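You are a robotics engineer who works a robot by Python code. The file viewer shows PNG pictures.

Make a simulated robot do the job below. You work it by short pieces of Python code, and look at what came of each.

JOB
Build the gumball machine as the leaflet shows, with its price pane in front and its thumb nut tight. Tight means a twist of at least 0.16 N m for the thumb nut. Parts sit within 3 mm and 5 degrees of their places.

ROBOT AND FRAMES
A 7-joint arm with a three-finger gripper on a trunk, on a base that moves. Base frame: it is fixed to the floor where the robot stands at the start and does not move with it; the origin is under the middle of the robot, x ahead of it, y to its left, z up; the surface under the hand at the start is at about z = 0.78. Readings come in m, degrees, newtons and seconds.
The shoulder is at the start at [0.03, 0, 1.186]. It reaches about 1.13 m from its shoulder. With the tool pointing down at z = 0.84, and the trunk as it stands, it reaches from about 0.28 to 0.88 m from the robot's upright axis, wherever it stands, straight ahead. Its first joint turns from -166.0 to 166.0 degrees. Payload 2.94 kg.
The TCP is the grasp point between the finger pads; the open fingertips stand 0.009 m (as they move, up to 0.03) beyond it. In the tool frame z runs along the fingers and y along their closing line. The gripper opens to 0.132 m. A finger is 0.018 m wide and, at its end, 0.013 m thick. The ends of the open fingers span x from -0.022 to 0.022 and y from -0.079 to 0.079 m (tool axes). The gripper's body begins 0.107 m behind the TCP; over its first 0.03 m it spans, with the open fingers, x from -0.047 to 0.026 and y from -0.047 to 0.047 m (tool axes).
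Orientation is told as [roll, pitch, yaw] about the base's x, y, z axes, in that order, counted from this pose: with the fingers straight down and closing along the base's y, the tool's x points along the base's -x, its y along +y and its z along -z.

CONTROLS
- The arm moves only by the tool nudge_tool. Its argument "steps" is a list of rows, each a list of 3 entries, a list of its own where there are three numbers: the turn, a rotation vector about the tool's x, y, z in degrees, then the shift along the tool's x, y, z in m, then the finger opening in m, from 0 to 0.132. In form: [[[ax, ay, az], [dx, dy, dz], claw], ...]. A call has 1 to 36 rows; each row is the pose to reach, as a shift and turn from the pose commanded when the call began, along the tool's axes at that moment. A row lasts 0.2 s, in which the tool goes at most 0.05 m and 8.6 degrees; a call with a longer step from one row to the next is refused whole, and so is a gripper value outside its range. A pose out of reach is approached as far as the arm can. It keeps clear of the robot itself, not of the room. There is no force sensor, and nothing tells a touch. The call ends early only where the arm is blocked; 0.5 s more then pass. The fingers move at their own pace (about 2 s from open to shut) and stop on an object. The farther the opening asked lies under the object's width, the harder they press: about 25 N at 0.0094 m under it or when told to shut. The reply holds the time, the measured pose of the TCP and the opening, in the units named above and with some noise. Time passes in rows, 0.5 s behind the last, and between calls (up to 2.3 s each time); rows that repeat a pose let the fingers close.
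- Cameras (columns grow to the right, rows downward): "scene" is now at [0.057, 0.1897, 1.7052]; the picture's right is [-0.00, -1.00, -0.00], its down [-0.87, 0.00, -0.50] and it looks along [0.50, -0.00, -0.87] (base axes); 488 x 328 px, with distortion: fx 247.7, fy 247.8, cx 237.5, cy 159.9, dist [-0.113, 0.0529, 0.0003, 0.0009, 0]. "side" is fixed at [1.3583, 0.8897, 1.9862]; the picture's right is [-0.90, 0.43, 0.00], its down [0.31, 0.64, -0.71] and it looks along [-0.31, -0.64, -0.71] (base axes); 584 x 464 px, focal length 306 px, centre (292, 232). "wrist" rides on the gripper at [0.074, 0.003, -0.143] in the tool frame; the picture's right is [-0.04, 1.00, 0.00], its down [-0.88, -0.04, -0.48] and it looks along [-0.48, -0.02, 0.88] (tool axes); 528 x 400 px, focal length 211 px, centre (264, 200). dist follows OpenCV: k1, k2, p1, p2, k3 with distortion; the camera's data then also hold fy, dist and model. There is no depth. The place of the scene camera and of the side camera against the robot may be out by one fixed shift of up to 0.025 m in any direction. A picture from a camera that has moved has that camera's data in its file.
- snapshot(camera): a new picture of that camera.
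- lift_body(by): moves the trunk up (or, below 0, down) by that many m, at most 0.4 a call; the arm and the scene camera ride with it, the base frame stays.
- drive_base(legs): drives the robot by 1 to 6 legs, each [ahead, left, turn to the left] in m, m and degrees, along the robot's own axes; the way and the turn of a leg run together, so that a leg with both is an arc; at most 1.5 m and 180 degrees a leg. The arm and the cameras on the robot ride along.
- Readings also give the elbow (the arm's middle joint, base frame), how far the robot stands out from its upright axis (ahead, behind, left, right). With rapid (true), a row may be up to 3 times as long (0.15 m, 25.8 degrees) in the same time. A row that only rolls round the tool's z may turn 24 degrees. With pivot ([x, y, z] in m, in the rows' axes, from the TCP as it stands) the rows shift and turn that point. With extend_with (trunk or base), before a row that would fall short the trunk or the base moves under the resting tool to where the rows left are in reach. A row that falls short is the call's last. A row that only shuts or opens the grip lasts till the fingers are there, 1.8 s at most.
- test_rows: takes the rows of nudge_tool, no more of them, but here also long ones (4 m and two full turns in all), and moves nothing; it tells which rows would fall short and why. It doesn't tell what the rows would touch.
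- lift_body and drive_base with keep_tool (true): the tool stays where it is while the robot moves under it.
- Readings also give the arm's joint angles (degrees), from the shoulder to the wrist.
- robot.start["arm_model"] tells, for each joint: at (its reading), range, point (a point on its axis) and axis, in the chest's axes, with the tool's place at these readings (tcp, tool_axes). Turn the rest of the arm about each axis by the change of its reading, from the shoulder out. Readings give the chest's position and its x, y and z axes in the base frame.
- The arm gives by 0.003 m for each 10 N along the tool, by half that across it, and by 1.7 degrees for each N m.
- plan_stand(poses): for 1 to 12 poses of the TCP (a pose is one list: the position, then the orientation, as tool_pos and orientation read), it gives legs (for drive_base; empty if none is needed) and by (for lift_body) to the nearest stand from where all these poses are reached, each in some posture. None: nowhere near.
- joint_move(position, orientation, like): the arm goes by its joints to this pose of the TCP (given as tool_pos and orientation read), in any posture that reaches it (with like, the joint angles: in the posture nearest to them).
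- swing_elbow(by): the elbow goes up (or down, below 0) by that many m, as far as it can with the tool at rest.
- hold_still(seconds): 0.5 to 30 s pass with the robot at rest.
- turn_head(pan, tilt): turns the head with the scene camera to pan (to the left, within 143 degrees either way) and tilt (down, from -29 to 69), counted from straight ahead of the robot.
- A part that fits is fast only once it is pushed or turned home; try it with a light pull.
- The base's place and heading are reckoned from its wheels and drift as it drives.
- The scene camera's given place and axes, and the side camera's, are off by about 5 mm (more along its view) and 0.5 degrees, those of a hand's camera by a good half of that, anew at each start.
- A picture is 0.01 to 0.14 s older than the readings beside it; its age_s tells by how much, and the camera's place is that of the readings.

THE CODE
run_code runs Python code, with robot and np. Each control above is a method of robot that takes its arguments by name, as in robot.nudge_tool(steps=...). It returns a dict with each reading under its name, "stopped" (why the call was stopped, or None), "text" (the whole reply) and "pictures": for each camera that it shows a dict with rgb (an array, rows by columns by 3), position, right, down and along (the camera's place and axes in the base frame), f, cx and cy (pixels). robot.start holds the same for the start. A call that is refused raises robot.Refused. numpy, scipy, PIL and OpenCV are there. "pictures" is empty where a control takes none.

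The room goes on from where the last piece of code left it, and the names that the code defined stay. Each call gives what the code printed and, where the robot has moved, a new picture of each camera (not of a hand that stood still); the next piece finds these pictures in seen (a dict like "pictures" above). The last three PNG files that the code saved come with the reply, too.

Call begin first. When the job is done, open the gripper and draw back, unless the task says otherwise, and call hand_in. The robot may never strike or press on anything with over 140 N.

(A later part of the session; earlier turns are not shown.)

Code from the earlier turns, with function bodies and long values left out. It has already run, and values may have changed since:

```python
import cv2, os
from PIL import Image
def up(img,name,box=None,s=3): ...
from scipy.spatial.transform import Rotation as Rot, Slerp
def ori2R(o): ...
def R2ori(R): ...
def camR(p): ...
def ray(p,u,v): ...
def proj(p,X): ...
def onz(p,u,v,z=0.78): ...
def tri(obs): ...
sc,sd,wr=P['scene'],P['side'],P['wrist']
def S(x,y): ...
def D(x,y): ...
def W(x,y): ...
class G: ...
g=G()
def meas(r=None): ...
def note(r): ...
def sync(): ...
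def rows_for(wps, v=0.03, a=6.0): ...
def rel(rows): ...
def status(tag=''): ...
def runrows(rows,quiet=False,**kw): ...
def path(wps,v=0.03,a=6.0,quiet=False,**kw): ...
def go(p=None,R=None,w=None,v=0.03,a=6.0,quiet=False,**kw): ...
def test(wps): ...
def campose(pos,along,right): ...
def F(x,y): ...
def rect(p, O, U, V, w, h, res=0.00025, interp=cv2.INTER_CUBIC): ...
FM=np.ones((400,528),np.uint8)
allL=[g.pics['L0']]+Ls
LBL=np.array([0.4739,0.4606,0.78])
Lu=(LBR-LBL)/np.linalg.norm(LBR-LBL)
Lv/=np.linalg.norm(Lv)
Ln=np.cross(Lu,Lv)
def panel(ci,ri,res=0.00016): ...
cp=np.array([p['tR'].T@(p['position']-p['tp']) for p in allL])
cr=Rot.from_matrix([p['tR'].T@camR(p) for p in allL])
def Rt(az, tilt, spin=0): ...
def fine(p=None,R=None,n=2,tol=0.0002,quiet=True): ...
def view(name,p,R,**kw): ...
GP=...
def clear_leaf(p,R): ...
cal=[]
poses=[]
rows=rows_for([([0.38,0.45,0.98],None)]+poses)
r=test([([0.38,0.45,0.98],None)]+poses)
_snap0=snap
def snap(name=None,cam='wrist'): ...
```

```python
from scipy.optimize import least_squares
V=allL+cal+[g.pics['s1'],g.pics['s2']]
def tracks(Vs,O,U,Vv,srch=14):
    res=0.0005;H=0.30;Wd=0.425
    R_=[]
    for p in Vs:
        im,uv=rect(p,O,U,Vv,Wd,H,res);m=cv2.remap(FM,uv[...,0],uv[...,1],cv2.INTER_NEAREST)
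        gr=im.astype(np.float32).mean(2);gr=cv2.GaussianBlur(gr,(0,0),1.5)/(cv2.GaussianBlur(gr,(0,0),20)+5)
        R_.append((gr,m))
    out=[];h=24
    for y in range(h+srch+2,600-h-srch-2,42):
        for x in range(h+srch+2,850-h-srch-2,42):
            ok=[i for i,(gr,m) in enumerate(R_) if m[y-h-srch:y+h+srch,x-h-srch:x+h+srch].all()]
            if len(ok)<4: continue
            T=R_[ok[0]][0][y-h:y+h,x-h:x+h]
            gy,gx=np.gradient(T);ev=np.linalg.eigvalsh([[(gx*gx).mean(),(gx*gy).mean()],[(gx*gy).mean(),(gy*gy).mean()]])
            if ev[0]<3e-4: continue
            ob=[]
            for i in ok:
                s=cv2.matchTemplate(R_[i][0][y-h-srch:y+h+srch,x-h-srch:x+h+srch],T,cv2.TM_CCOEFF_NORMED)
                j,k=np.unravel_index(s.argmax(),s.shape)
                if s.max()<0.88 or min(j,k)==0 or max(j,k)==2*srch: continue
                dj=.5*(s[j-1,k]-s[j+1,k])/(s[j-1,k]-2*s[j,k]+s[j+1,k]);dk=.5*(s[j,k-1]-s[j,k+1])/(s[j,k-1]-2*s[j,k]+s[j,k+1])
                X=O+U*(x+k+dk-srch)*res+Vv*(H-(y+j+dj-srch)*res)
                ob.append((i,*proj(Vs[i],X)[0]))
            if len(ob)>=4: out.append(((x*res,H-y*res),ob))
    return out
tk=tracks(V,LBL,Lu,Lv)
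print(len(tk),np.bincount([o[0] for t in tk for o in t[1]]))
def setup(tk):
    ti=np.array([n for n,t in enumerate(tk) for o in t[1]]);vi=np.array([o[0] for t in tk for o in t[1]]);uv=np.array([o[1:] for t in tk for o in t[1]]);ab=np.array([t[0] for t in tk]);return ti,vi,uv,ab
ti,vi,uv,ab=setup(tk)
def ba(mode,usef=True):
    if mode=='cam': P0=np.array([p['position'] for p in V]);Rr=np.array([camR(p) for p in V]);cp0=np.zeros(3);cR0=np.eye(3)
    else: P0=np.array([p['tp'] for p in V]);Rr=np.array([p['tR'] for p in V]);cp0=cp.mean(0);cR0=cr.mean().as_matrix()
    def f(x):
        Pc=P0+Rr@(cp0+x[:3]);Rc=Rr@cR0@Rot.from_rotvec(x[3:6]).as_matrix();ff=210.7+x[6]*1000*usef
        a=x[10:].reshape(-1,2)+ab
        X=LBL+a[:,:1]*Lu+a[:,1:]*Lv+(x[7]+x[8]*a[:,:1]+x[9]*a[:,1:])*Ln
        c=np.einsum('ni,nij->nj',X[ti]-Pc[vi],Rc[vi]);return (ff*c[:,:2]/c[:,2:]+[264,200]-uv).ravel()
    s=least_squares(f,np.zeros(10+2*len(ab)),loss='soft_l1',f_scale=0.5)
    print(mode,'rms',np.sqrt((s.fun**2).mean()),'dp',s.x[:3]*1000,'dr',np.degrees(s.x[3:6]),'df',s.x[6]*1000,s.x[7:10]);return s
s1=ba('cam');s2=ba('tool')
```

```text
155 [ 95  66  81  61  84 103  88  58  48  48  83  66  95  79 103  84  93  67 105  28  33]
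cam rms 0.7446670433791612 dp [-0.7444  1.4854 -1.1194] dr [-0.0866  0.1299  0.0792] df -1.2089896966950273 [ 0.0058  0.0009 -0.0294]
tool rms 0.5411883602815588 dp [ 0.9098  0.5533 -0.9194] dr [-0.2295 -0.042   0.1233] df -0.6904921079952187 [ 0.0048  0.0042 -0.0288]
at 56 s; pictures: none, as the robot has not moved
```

```python
from scipy.sparse import lil_matrix
x=s2.x
def fromtool(p,cP,cR,f=210.7):
    q=dict(p);q['position']=p['tp']+p['tR']@cP;M=p['tR']@cR;q['right'],q['down'],q['along']=M.T;q['f']=f;return q
cP=cp.mean(0)+x[:3];cR=cr.mean().as_matrix()@Rot.from_rotvec(x[3:6]).as_matrix()
O2=LBL+x[7]*Ln;U2=Lu+x[8]*Ln;V2=Lv+x[9]*Ln;U2/=np.linalg.norm(U2);V2-=U2*(V2@U2);V2/=np.linalg.norm(V2);N2=np.cross(U2,V2)
Vt=[fromtool(p,cP,cR) for p in V]
tk=tracks(Vt,O2,U2,V2,8);ti,vi,uv,ab=setup(tk);print(len(uv))
def bafree(usef):
    n=len(V);P0=np.array([p['position'] for p in Vt]);Rr=np.array([camR(p) for p in Vt])
    def f(x):
        d=x[4:4+6*n].reshape(n,6);Pc=P0+d[:,:3];Rc=Rot.from_rotvec(d[:,3:]).as_matrix()@Rr
        a=x[4+6*n:].reshape(-1,2)+ab;X=O2+a[:,:1]*U2+a[:,1:]*V2+(x[1]+x[2]*a[:,:1]+x[3]*a[:,1:])*N2
        c=np.einsum('ni,nij->nj',X[ti]-Pc[vi],Rc[vi]);e=((210.7+x[0]*1000*usef)*c[:,:2]/c[:,2:]+[264,200]-uv).ravel()
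        return np.r_[e,d[:,:3].ravel()/0.002*0.15,d[:,3:].ravel()/0.004*0.15]
    s=least_squares(f,np.zeros(4+6*n+2*len(ab)),loss='soft_l1',f_scale=0.3)
    d=s.x[4:4+6*n].reshape(n,6);print('rms',np.sqrt((s.fun[:2*len(uv)]**2).mean()),'df',s.x[0]*1000,s.x[1:4])
    return P0+d[:,:3],Rot.from_rotvec(d[:,3:]).as_matrix()@Rr,s
Pf,Rf,sf=bafree(True)
for i,p in enumerate(V):
    print(i,((Pf[i]-Vt[i]['position'])*1000).round(1),Rot.from_matrix(Rf[i]@camR(Vt[i]).T).as_rotvec(degrees=True).round(2),'| vs cam',((Pf[i]-p['position'])*1000).round(1),Rot.from_matrix(Rf[i]@camR(p).T).as_rotvec(degrees=True).round(2))
```

```text
1648
rms 0.06240753593925291 df 0.1649748800540061 [ 0.0012 -0.0035 -0.0021]
0 [ 0.3  0.8 -0.7] [-0.   -0.02  0.03] | vs cam [-1.5  1.4 -0.3] [ 0.13 -0.27 -0.08]
1 [-0.7  0.5 -0.1] [-0.09  0.12 -0.03] | vs cam [-1.   0.9 -0.5] [-0.   -0.13 -0.13]
2 [ 0.   0.7 -0.2] [-0.   -0.02 -0.05] | vs cam [-1.8  1.  -0.3] [ 0.1  -0.22 -0.07]
3 [-0.4 -0.5  0.5] [ 0.12 -0.08  0.07] | vs cam [-2.9  0.5  1. ] [ 0.15 -0.27  0.07]
4 [-1.2 -0.1  0.3] [0.02 0.01 0.03] | vs cam [-3.1  1.  -1.1] [-0.02 -0.3  -0.2 ]
5 [-0.1  0.1 -0. ] [-0.1   0.09 -0.18] | vs cam [-1.8  1.3 -1. ] [-0.06 -0.16 -0.15]
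6 [-0.  -0.1 -0.2] [-0.13  0.04 -0.05] | vs cam [-0.8 -0.1  0.3] [-0.09 -0.11 -0.19]
7 [ 0.  -0.2 -0.5] [-0.15 -0.08 -0.04] | vs cam [-1.2  0.3  0.3] [ 0.02 -0.31 -0.09]
8 [-0.1 -1.5  0.5] [ 0.22 -0.07  0.12] | vs cam [ 0.2 -1.   2. ] [ 0.27 -0.31  0.02]
9 [-0.6 -0.9 -0.2] [ 0.24 -0.06  0.1 ] | vs cam [-0.6  0.7  1.5] [ 0.12 -0.38 -0.12]
10 [ 0.  -0.7  0.7] [ 0.01 -0.04 -0.02] | vs cam [-1.9  0.3 -0.3] [-0.   -0.14 -0.17]
11 [-0.3 -1.2 -0.4] [0.03 0.03 0.02] | vs cam [-0.8 -1.8  0.4] [ 0.07 -0.16 -0.19]
12 [-0.   0.2  0.7] [-0.01 -0.03 -0.02] | vs cam [-2.6 -1.  -0. ] [ 0.21 -0.24 -0.04]
13 [ 0.7  0.3 -0.2] [ 0.04 -0.04  0.02] | vs cam [-2.4  1.4 -0.7] [ 0.26 -0.24  0.15]
14 [-0.4  0.1  0.2] [ 0.01 -0.07 -0.05] | vs cam [-1.8  0.9 -0.7] [ 0.17 -0.12  0.06]
15 [-0.4 -0.6 -0.1] [ 0.03  0.1  -0.02] | vs cam [-1.2  0.7 -0.7] [ 0.11 -0.19 -0.11]
16 [ 0.4  1.2 -1.1] [ 0.05  0.01 -0.04] | vs cam [-1.   0.2 -0.2] [ 0.04 -0.18 -0.  ]
17 [ 1.2  0.7 -0.5] [-0.12  0.02  0.12] | vs cam [-1.5  0.2  0.7] [ 0.02 -0.13 -0.1 ]
18 [-0.7  0.7  0.5] [-0.01  0.01 -0.08] | vs cam [-1.6  0.9  0.2] [-0.02 -0.29 -0.09]
19 [1.4 0.1 0.5] [0.01 0.04 0.03] | vs cam [1.  2.  0.4] [-0.02 -0.17 -0.06]
20 [0.8 0.4 0.4] [-0.02  0.03  0.03] | vs cam [0.3 0.7 1.5] [ 0.02 -0.21  0.05]
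at 56 s; pictures: none, as the robot has not moved
```

```python
n=len(V);sx=sf.x
A=sx[4+6*n:].reshape(-1,2)+ab
Vf=[]
for i,p in enumerate(V):
    q=dict(p);q['position']=Pf[i];q['right'],q['down'],q['along']=Rf[i].T;q['f']=210.7+sx[0]*1000;Vf.append(q)
O3=O2+sx[1]*N2;U3=U2+sx[2]*N2;V3=V2+sx[3]*N2;U3/=np.linalg.norm(U3);V3-=U3*(V3@U3);V3/=np.linalg.norm(V3)
def loc_leaf(p):
    q=fromtool(p,cP,cR,Vf[0]['f'])
    t=tracks([Vf[18],Vf[0],Vf[17],q],O3,U3,V3,8)
    X=[];u=[]
    for a,ob in t:
        if ob[-1][0]==3: X.append(O3+U3*a[0]+V3*a[1]);u.append(ob[-1][1:])
    X=np.array(X);u=np.array(u)
    def f(x):
        c=(X-q['position']-x[:3])@(Rot.from_rotvec(x[3:]).as_matrix()@camR(q));return (q['f']*c[:,:2]/c[:,2:]+[264,200]-u).ravel()
    s=least_squares(f,np.zeros(6),loss='soft_l1',f_scale=.2)
    Rtl=Rot.from_rotvec(s.x[3:]).as_matrix()@camR(q)@cR.T
    return q['position']+s.x[:3]-Rtl@cP,Rtl,len(X)
p0=g.pc.copy();R0_=g.Rc.copy();ref=None
for d in [(0,0,0),(1,0,0),(2,0,0),(2,1,0),(2,2,0),(2,2,1),(2,2,2),(0,0,0),(0,0,20),(0,0,0),(0,30,0),(0,0,0)]:
    go(p0+np.array(d)/1000,R0_,quiet=True);p=snap();t,Rl,k=loc_leaf(p)
    ct=p['position']-camR(p)@cr.mean().as_matrix().T@cp.mean(0)
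    if ref is None: ref=(t,p['tp'],ct)
    print(d,'img',((t-ref[0])*1000-d).round(2),'tool',((p['tp']-ref[1])*1000-d).round(2),'cam',((ct-ref[2])*1000-d).round(2),k)
```

```text
(0, 0, 0) img [0. 0. 0.] tool [0. 0. 0.] cam [0. 0. 0.] 58
(1, 0, 0) img [0.13 0.14 0.16] tool [-0.3  0.7  0. ] cam [ 0.67 -0.27 -0.8 ] 55
(2, 0, 0) img [1.15 0.81 0.21] tool [ 0.3 -0.2 -0.6] cam [ 1.33  0.23 -0.36] 58
(2, 1, 0) img [0.79 0.34 0.25] tool [ 0.4 -0.2  0.7] cam [2.2  0.13 0.79] 57
(2, 2, 0) img [1.08 0.54 0.65] tool [-0.1  0.6  0.8] cam [1.72 1.45 1.44] 58
(2, 2, 1) img [ 1.    0.67 -0.39] tool [0.  0.6 0.2] cam [1.72 1.48 0.84] 57
(2, 2, 2) img [ 1.11  1.02 -0.34] tool [0.  0.6 1.1] cam [-0.36  0.15  0.62] 57
(0, 0, 0) img [1.63 1.69 1.18] tool [-1.2 -0.6  0.9] cam [ 1.82  0.63 -0.27] 57
(0, 0, 20) img [-0.37  0.12  1.31] tool [-2.   0.5  0.5] cam [0.07 0.29 0.93] 58
(0, 0, 0) img [2.24 1.23 0.82] tool [ 1.2 -0.8  1.4] cam [1.32 1.14 0.69] 57
(0, 30, 0) img [ 4.79  1.23 -1.38] tool [ 2.8 -2.3  0. ] cam [ 3.61 -1.3  -0.46] 56
(0, 0, 0) img [ 2.74  1.09 -0.44] tool [ 1.6 -0.5  1.5] cam [ 3.3  -0.6   1.41] 58
at 64 s; pictures: scene, wrist, side
```

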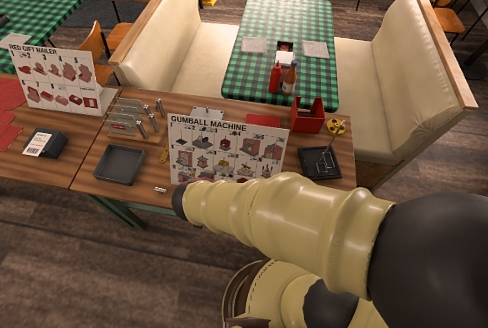

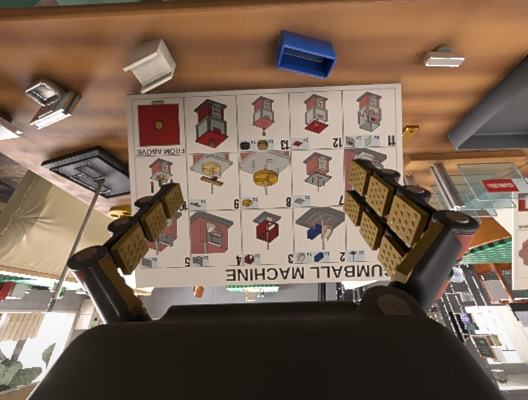

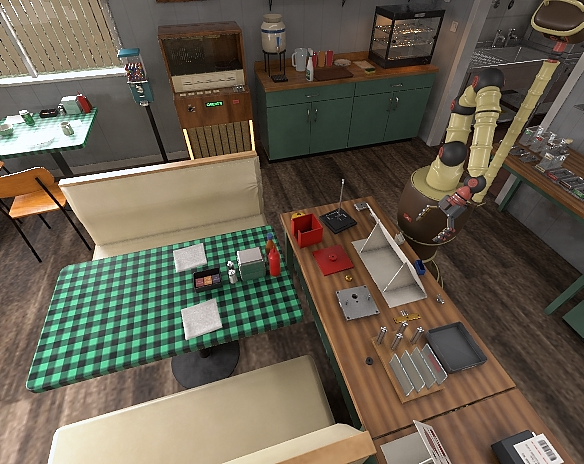

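```python
def rep(tag):
    p=snap();t,Rl,k=loc_leaf(p);ct=p['position']-camR(p)@cr.mean().as_matrix().T@cp.mean(0);d=(g.pc-p0)*1000
    print(tag,'img',((t-ref[0])*1000-d).round(2),Rot.from_matrix(Rl@R0_.T).as_rotvec(degrees=True).round(2),'tool',((p['tp']-ref[1])*1000-d).round(2),'cam',((ct-ref[2])*1000-d).round(2),g.last['chest position'],g.last['joint angles'])
rep('now')
for i in range(2): note(robot.hold_still(seconds=1));rep('hold')
for i in range(3): go(quiet=True);rep('zero')
go(p0+[0,0,0.02],quiet=True);rep('up');note(robot.hold_still(seconds=1));rep('hold')
go(p0,v=0.002,quiet=True);rep('slow down');note(robot.hold_still(seconds=1));rep('hold')
for k in range(1,6): go(p0+[0,0.0005*k,0],quiet=True);rep('y%d'%k)
```

```text
now img [ 2.73  1.08 -0.44] [ 0.05 -0.04 -0.02] tool [ 1.6 -0.5  1.5] cam [ 3.3  -0.6   1.41] [0.003, 0.0027, 1.1684] [-54.4, -26.8, 60.5, 108.4, -56.5, 35.5, 110.1]
hold img [3.41 0.53 0.2 ] [ 0.08  0.07 -0.03] tool [ 1.8 -0.1  1.2] cam [ 3.49 -0.2   1.21] [0.0032, 0.003, 1.1684] [-54.5, -26.7, 60.5, 108.3, -56.5, 35.6, 110.2]
hold img [3.46 0.55 0.24] [ 0.08  0.09 -0.03] tool [ 1.8 -0.1  1.2] cam [ 3.49 -0.3   1.21] [0.0032, 0.0029, 1.1684] [-54.5, -26.7, 60.5, 108.3, -56.5, 35.6, 110.2]
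zero img [3.46 0.56 0.24] [ 0.08  0.09 -0.03] tool [ 1.8 -0.1  1.2] cam [ 3.49 -0.3   1.21] [0.0032, 0.0029, 1.1684] [-54.5, -26.7, 60.5, 108.3, -56.5, 35.6, 110.2]
zero img [3.45 0.83 0.13] [ 0.08  0.08 -0.04] tool [ 2.4  0.3 -0.5] cam [ 3.69  0.56 -0.49] [0.0032, 0.0029, 1.1684] [-54.6, -26.6, 60.6, 108.1, -56.5, 35.6, 110.3]
zero img [ 3.58  1.77 -0.52] [ 0.05  0.11 -0.03] tool [ 2.4  0.3 -0.5] cam [ 3.69  0.49 -0.5 ] [0.0032, 0.003, 1.1684] [-54.6, -26.6, 60.6, 108.1, -56.5, 35.6, 110.3]
up img [ 3.05  0.85 -0.66] [0.17 0.09 0.1 ] tool [ 2.2  0.3 -1.1] cam [ 3.91 -0.16 -1.56] [0.0027, 0.0024, 1.1684] [-54.5, -27.2, 57.9, 109.2, -54.0, 36.8, 107.1]
hold img [ 2.95  1.54 -1.33] [ 0.11 -0.02  0.11] tool [ 2.3  0.7 -1.5] cam [ 3.96  0.2  -1.92] [0.0031, 0.0029, 1.1684] [-54.5, -27.3, 58.0, 109.3, -54.1, 36.7, 107.2]
slow down img [1.62 1.3  1.06] [ 0.12 -0.02  0.07] tool [1.2 0.4 0. ] cam [3.15 1.79 0.68] [0.0031, 0.0029, 1.1684] [-54.7, -26.9, 60.6, 108.2, -56.3, 35.7, 110.1]
hold img [2.33 2.35 0.56] [0.11 0.04 0.09] tool [ 1.2  0.4 -0.5] cam [3.07 1.29 0.84] [0.0032, 0.0029, 1.1684] [-54.7, -26.9, 60.7, 108.2, -56.4, 35.7, 110.1]
y1 img [2.29 1.82 0.57] [0.12 0.02 0.09] tool [ 1.2 -0.1 -0.5] cam [3.17 0.89 0.84] [0.0032, 0.003, 1.1684] [-54.7, -26.9, 60.7, 108.2, -56.4, 35.7, 110.1]
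y2 img [2.29 1.31 0.57] [0.12 0.02 0.09] tool [ 1.2 -0.6 -0.5] cam [3.17 0.39 0.84] [0.0032, 0.003, 1.1684] [-54.7, -26.9, 60.7, 108.2, -56.4, 35.7, 110.1]
y3 img [1.98 0.97 0.65] [0.12 0.04 0.1 ] tool [0.3 1.4 0.7] cam [2.93 0.63 1.04] [0.0032, 0.0029, 1.1684] [-55.0, -26.9, 60.7, 108.2, -56.3, 35.8, 110.2]
y4 img [1.48 1.39 1.13] [0.12 0.08 0.08] tool [0.4 0.9 0.6] cam [3.   0.13 1.  ] [0.0032, 0.003, 1.1684] [-55.0, -26.8, 60.7, 108.2, -56.3, 35.8, 110.2]
y5 img [1.84 1.04 1.17] [0.14 0.13 0.1 ] tool [0.7 2.  2.4] cam [3.4  2.11 1.54] [0.0031, 0.0029, 1.1684] [-54.9, -26.6, 60.6, 107.9, -56.2, 35.8, 110.1]
at 74 s; pictures: scene, wrist, side
```

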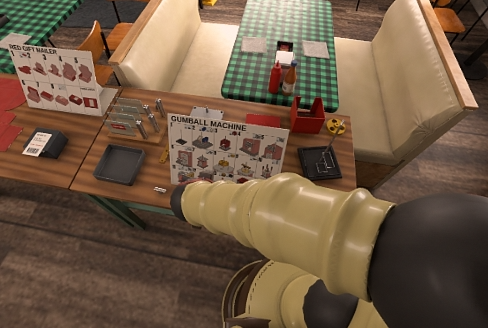

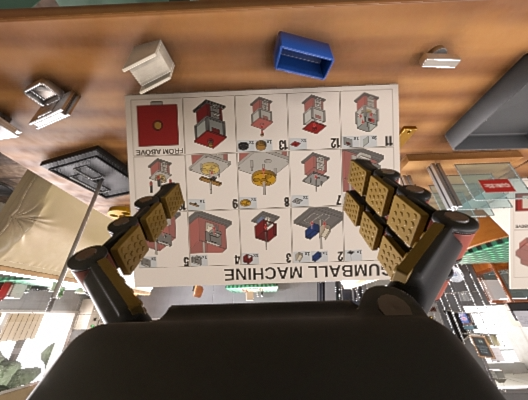

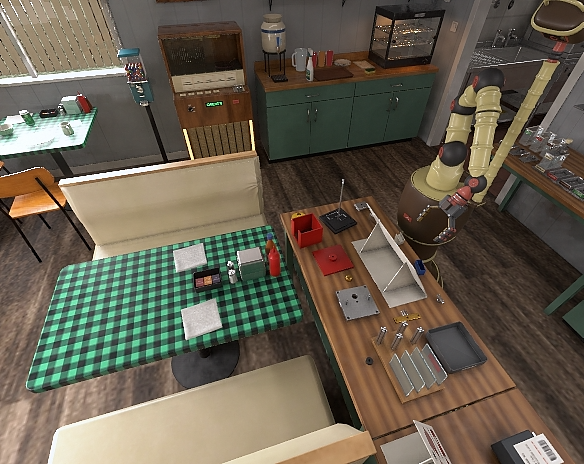

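```python
CP0=np.array([p['tR'].T@(p['position']-p['tp']) for p in V]).mean(0);CR0=Rot.from_matrix([p['tR'].T@camR(p) for p in V]).mean().as_matrix()
print(CP0)
def fused(p):
    R2=camR(p)@CR0.T;Rm=Rot.from_matrix([p['tR'],R2]).mean().as_matrix()
    t2=p['position']-R2@CP0
    return 0.6*p['tp']+0.4*t2,Rm
TF=[fused(p) for p in V]
def f(x):
    Rg=Rot.from_rotvec(x[6:9]).as_matrix();e=[];c0=Pf.mean(0)
    for (t,R),P_,R_ in zip(TF,Pf,Rf):
        Rtl=Rg@R_@(CR0@Rot.from_rotvec(x[3:6]).as_matrix()).T
        tt=c0+x[9:12]+(1+x[12])*Rg@(P_-c0)-Rtl@(CP0+x[:3])
        e+=list((tt-t)/0.0005)+list(Rot.from_matrix(Rtl@R.T).as_rotvec()/0.0012)
    return np.array(e)
s=least_squares(f,np.zeros(13));sd_=np.sqrt(np.diag(np.linalg.inv(s.jac.T@s.jac)))
print(s.x[:3]*1000,sd_[:3]*1000,np.degrees(s.x[3:6]),np.degrees(sd_[3:6]),s.x[12],s.fun.reshape(-1,6).std(0))
CP=CP0+s.x[:3];CR=CR0@Rot.from_rotvec(s.x[3:6]).as_matrix();print(CP,CR)
def fixpic(p):
    if 'raw' in p: return p
    t,R=fused(p);p['raw']=(p['position'],camR(p),p['tp'],p['tR']);p['tp'],p['tR']=t,R
    p['position']=t+R@CP;p['right'],p['down'],p['along']=(R@CR).T;p['f']=210.8;return p
for k in g.pics: fixpic(g.pics[k])
for p in V: fixpic(p)
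_snap1=snap
def snap(name=None,cam='wrist'):
    p=_snap1(name,cam)
    return fixpic(p) if cam=='wrist' else p
sync()
path([([0.36,0.05,1.0],Rt(0,10))])
view('b0',[0.38,-0.07,0.88],Rt(8,0))
view('b1',[0.39,-0.2,0.87],Rt(8,0))
view('b2',[0.47,-0.17,0.86],Rt(8,10))
status()
for n,k in zip('abc',('b0','b1','b2')): up(g.pics[k]['rgb'],n+'.png',(64,0,464,300),4)
```

```text
[ 0.0728  0.0032 -0.1431]
[ 0.5236  0.4545 -2.4823] [0.2591 0.271  0.4475] [-0.1677 -0.0375  0.1098] [0.0325 0.0318 0.0448] 0.003150221870169805 [0.9058 1.0285 1.0339 1.2121 0.8333 0.8753]
[ 0.0733  0.0036 -0.1456] [[-0.0451 -0.877  -0.4783]
 [ 0.999  -0.0399 -0.0211]
 [-0.0005 -0.4788  0.8779]]
 pos [0.3609 0.0467 0.9982] ori [0.3, -10.0, -0.2] w 0.132 err mm [ 0.9 -3.3 -1.8] deg [ 0.3 -0.  -0.1] q [-9.1, -15.0, 27.8, 135.4, -3.2, 21.8, 12.2] stopped: None
 pos [ 0.471  -0.1698  0.8598] ori [-0.2, -9.9, 8.2] w 0.132 err mm [ 1.   0.2 -0.2] deg [-0.2  0.1  0.2] q [24.2, 10.7, 40.0, 108.2, 23.3, 13.4, -54.8] stopped: None
at 83 s; pictures: scene, wrist, side, a.png, b.png, c.png
```

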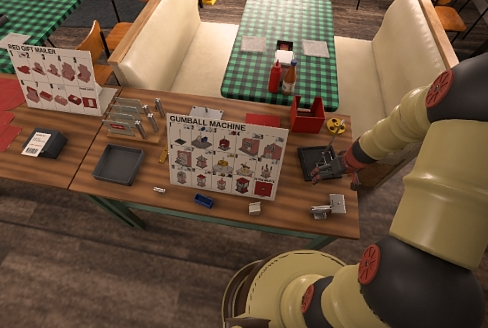

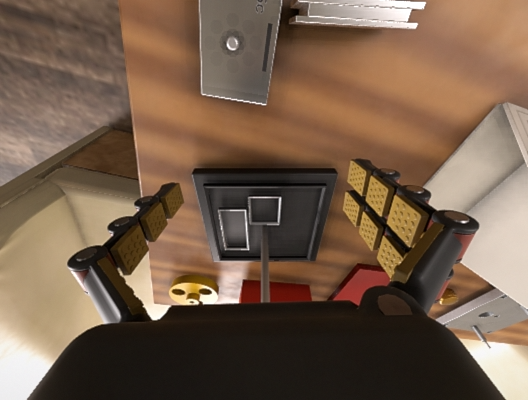

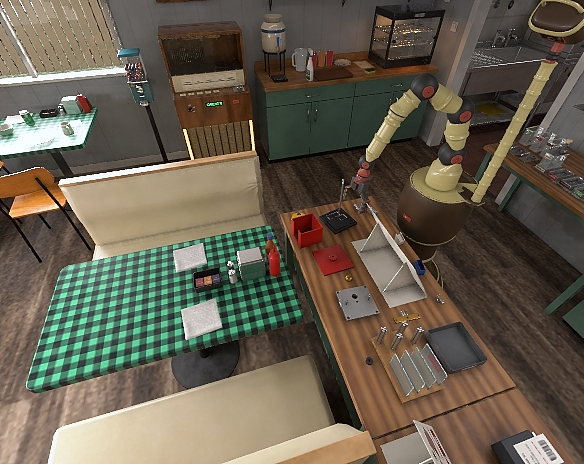

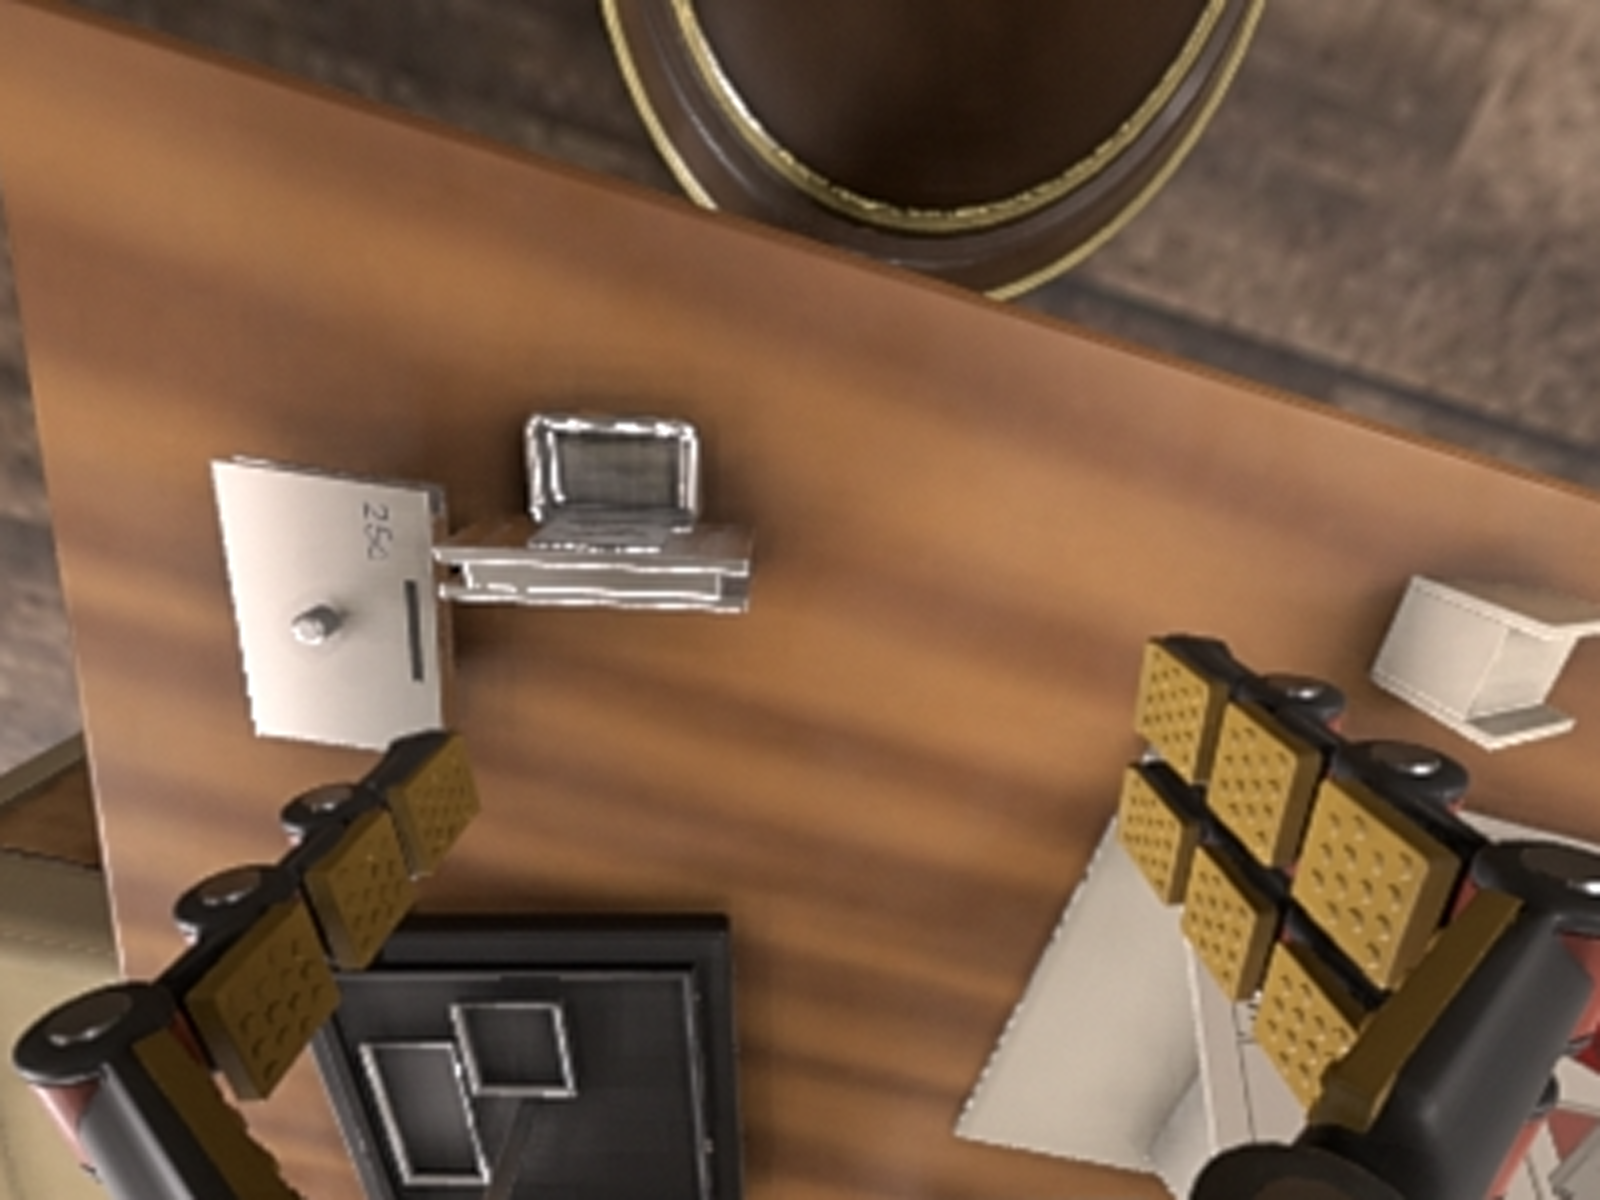

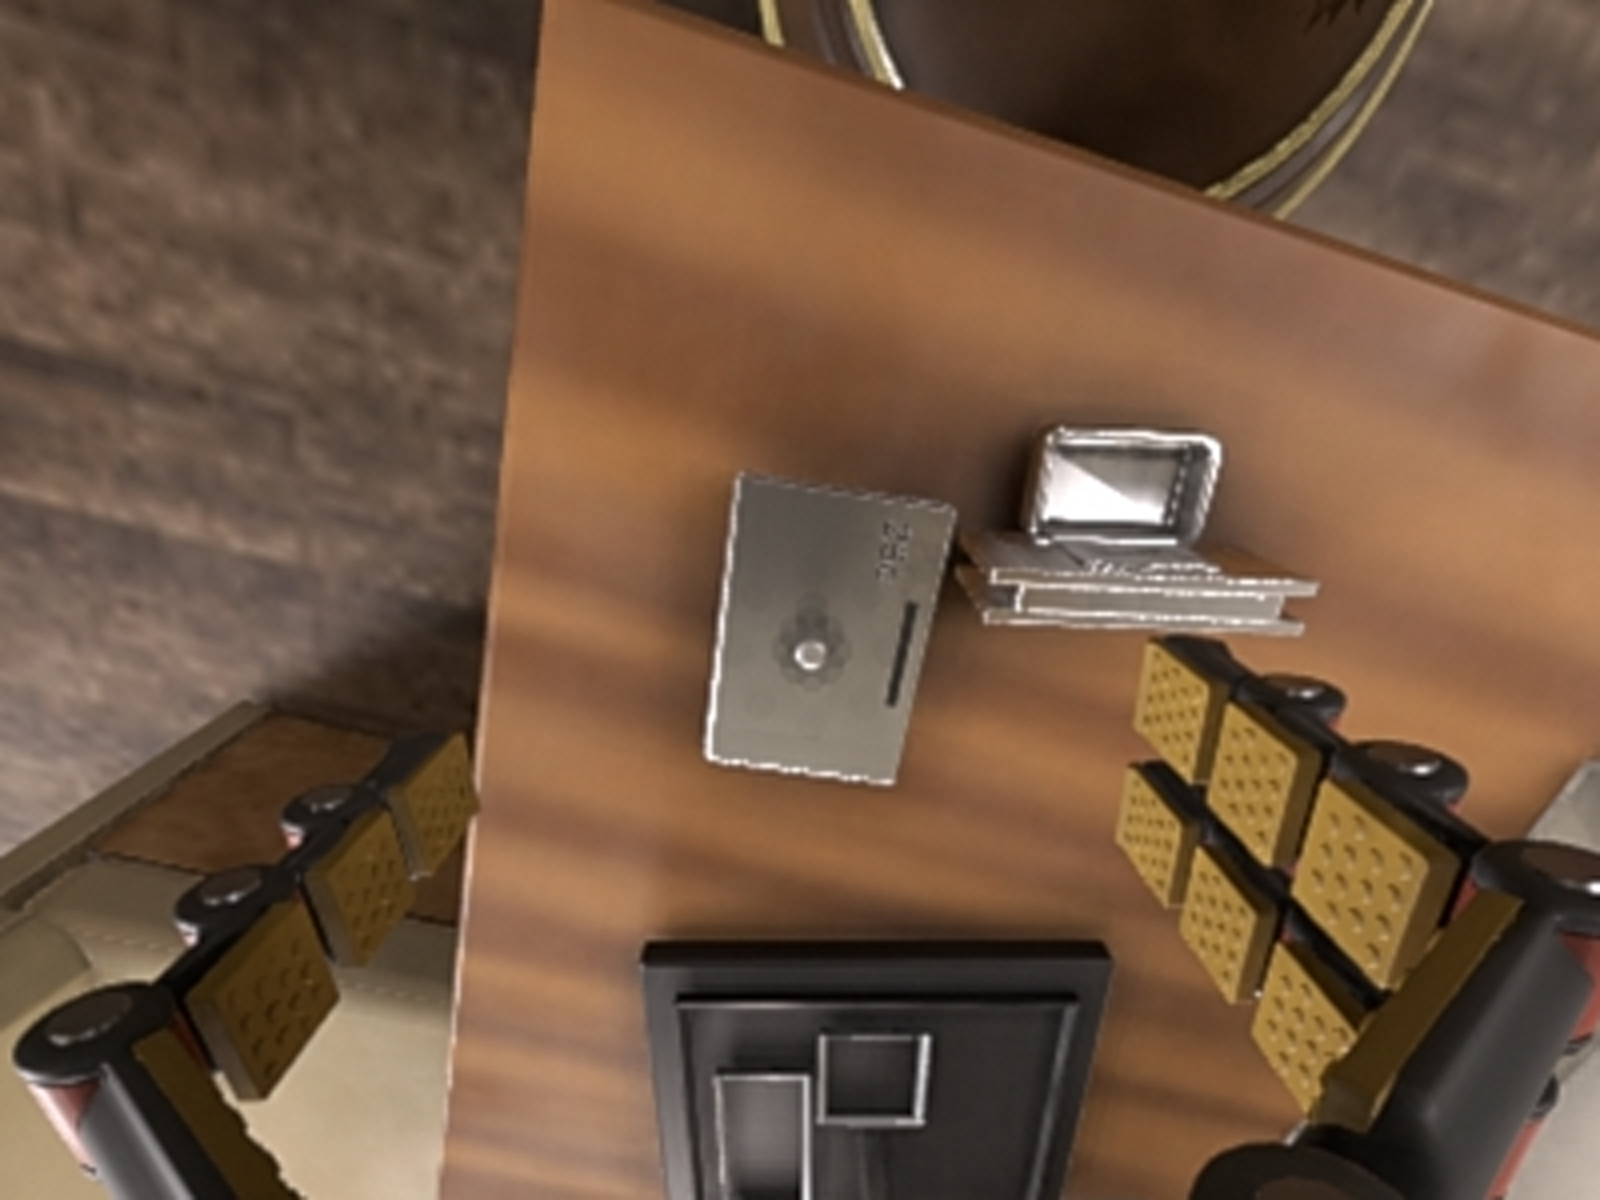

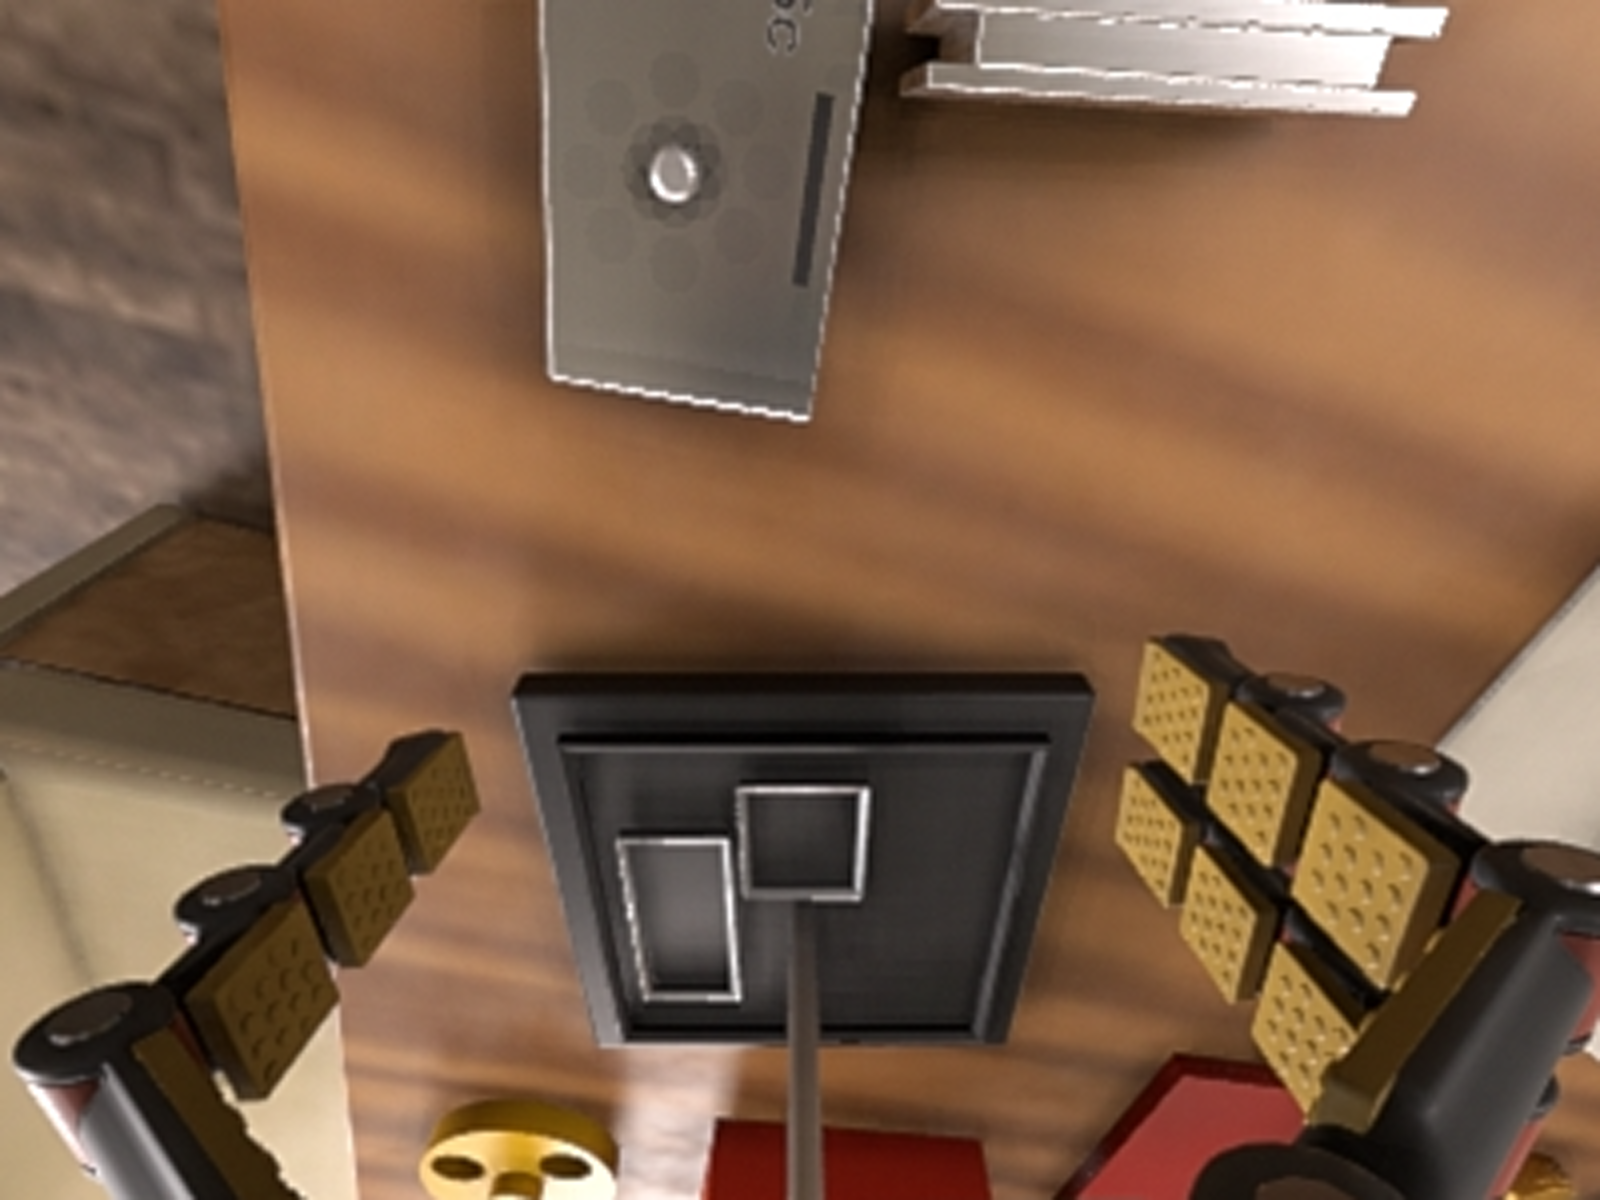

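```python
def C4(k,x,y): return (g.pics[k],64+x/4,y/4)
print('chute top corner',tri([C4('b0',748,608),C4('b1',1303,632),C4('b2',1412,112)]))
print('chute top corner2',tri([C4('b0',440,597),C4('b1',985,622),C4('b2',928,88)]))
print('mech corner',tri([C4('b0',255,735),C4('b1',705,760),C4('b2',550,380)]))
print('mech corner at start',onz(g.pics['b0'],*C4('b0',255,735)[1:],0.795),onz(wr,690/3,300/3,0.795))
print('chute start',onz(wr,1030/3,232/3,0.825),onz(wr,900/3,262/3,0.825))
print('base corner',tri([C4('b0',730,930),C4('b1',1110,960),C4('b2',1095,692)]))
up(np.hstack([g.pics['s1']['rgb'][100:300,0:200],cal[7]['rgb'][50:250,0:200],cal[8]['rgb'][0:200,0:200]]),'a.png',None,3)
up(np.hstack([sc['rgb'][170:240,270:370],seen['scene']['rgb'][170:240,270:370]]),'b.png',None,8)
up(np.hstack([sd['rgb'][140:260,320:420],seen['side']['rgb'][140:260,320:420]]),'c.png',None,8)
```

```text
chute top corner (array([ 0.3629, -0.0869,  0.8249]), [[0.2, 0.1], [0.3, 0.4], [-0.7, -0.8]])
chute top corner2 (array([ 0.3673, -0.1611,  0.8256]), [[0.5, 0.3], [0.3, 0.3], [-1.0, -1.2]])
mech corner (array([ 0.4176, -0.2251,  0.8079]), [[0.4, -0.1], [0.3, 0.5], [-0.9, -0.6]])
mech corner at start [ 0.4245 -0.2342  0.795 ] [ 0.4186 -0.2286  0.795 ]
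chute start [ 0.3909 -0.0278  0.825 ] [ 0.4027 -0.1007  0.825 ]
base corner (array([ 0.4869, -0.087 ,  0.7914]), [[-0.0, 0.1], [0.5, -0.1], [-0.6, 0.0]])
at 83 s; pictures: a.png, b.png, c.png
```

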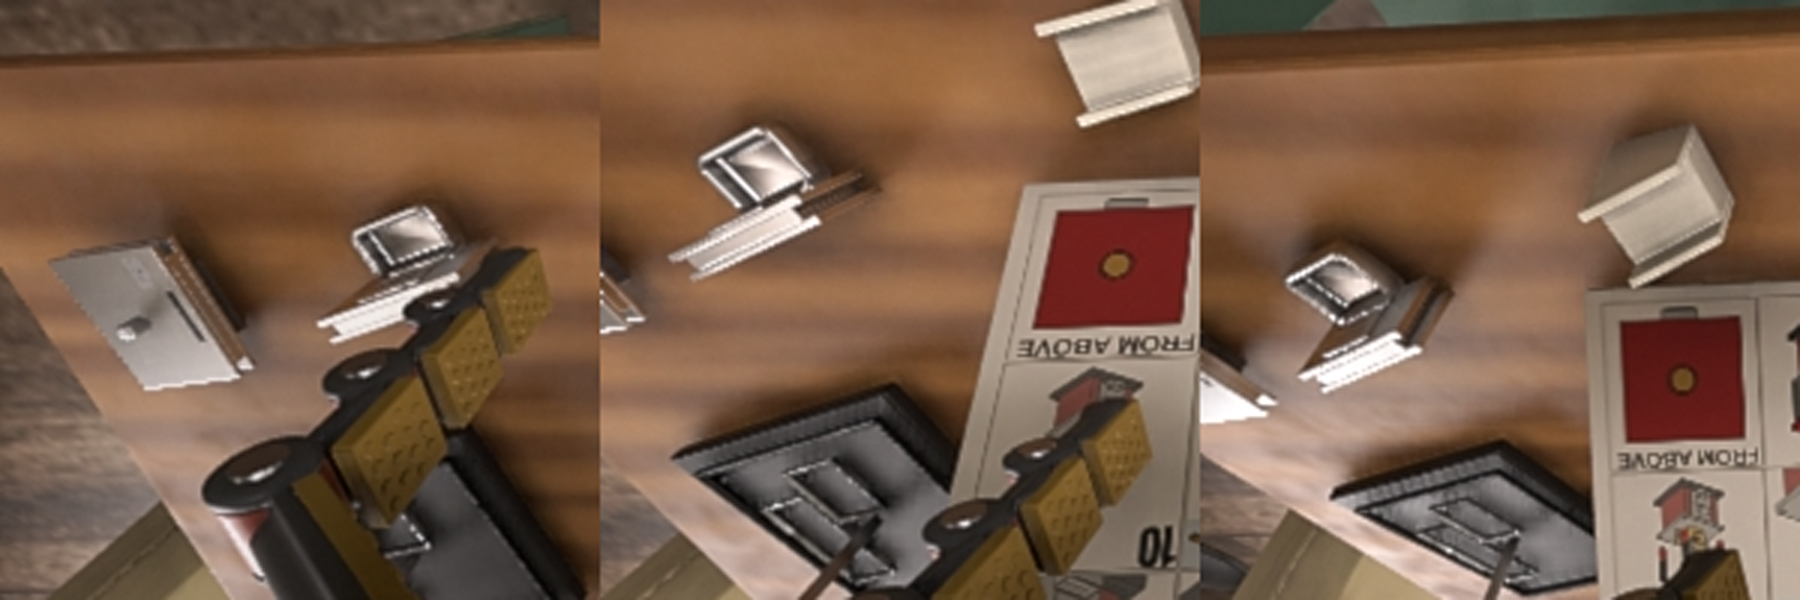

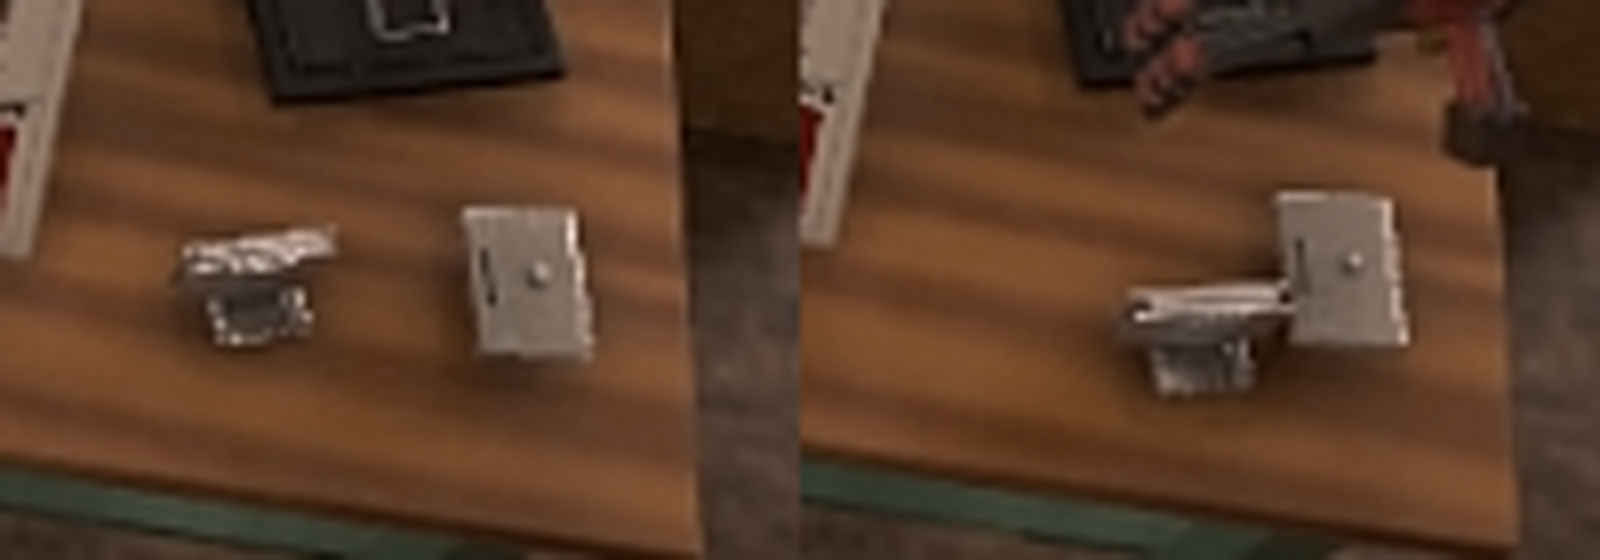

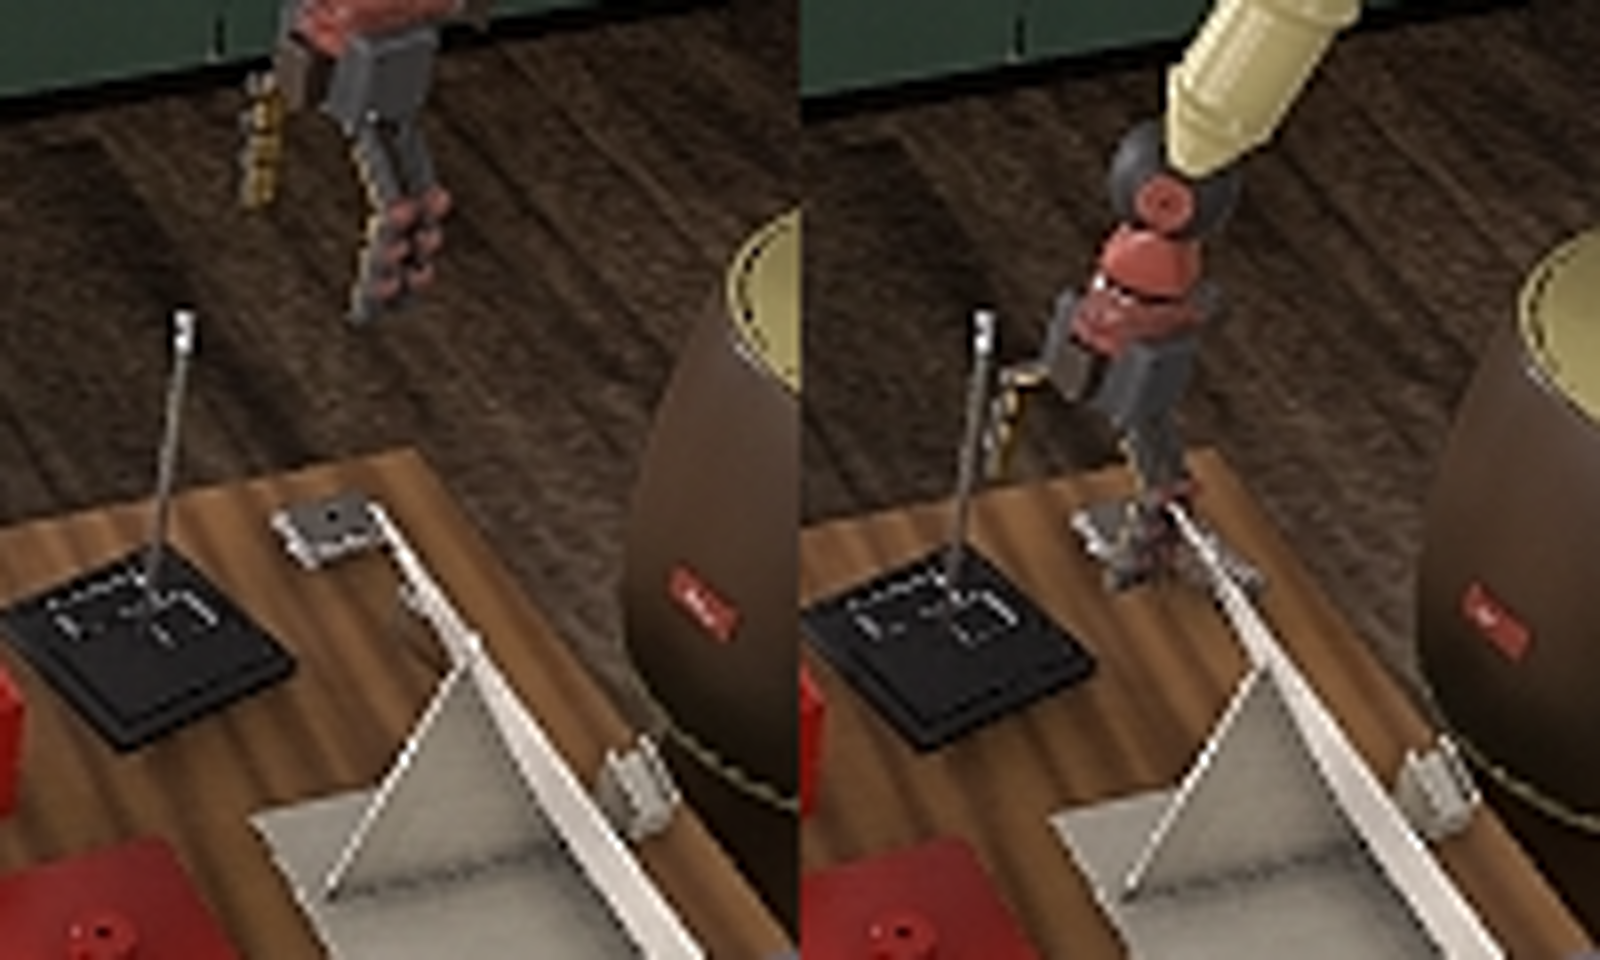

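```python
go([0.45,-0.15,0.93],Rt(8,0))
FP={}
for w in (0.10,0.075,0.05,0.03,0.012,0.0):
    go(w=w,quiet=True);note(robot.hold_still(seconds=0.5));FP[w]=snap();FP[w]['side']=snap(cam='side');FP[w]['scene']=snap(cam='scene');print(w,g.last['width'])
ws=list(FP)
up(np.vstack([np.hstack([FP[w]['rgb'][110:320,130:400] for w in ws[i*3:i*3+3]]) for i in range(2)]),'a.png',None,2.3)
up(FP[0.0]['rgb'],'b.png',(200,130,330,320),7)
up(FP[0.03]['rgb'],'c.png',(200,130,330,320),7)
```

```text
pos [ 0.449  -0.1506  0.9279] ori [0.0, 0.3, 8.2] w 0.132 err mm [-1.  -0.6 -2.1] deg [-0.   0.3  0.2] q [19.9, 9.3, 28.5, 113.2, -0.1, 29.1, -28.1] stopped: None
0.1 0.1001
0.075 0.075
0.05 0.0501
0.03 0.0301
0.012 0.0122
0.0 0.0
at 93 s; pictures: scene, wrist, side, a.png, b.png, c.png
```

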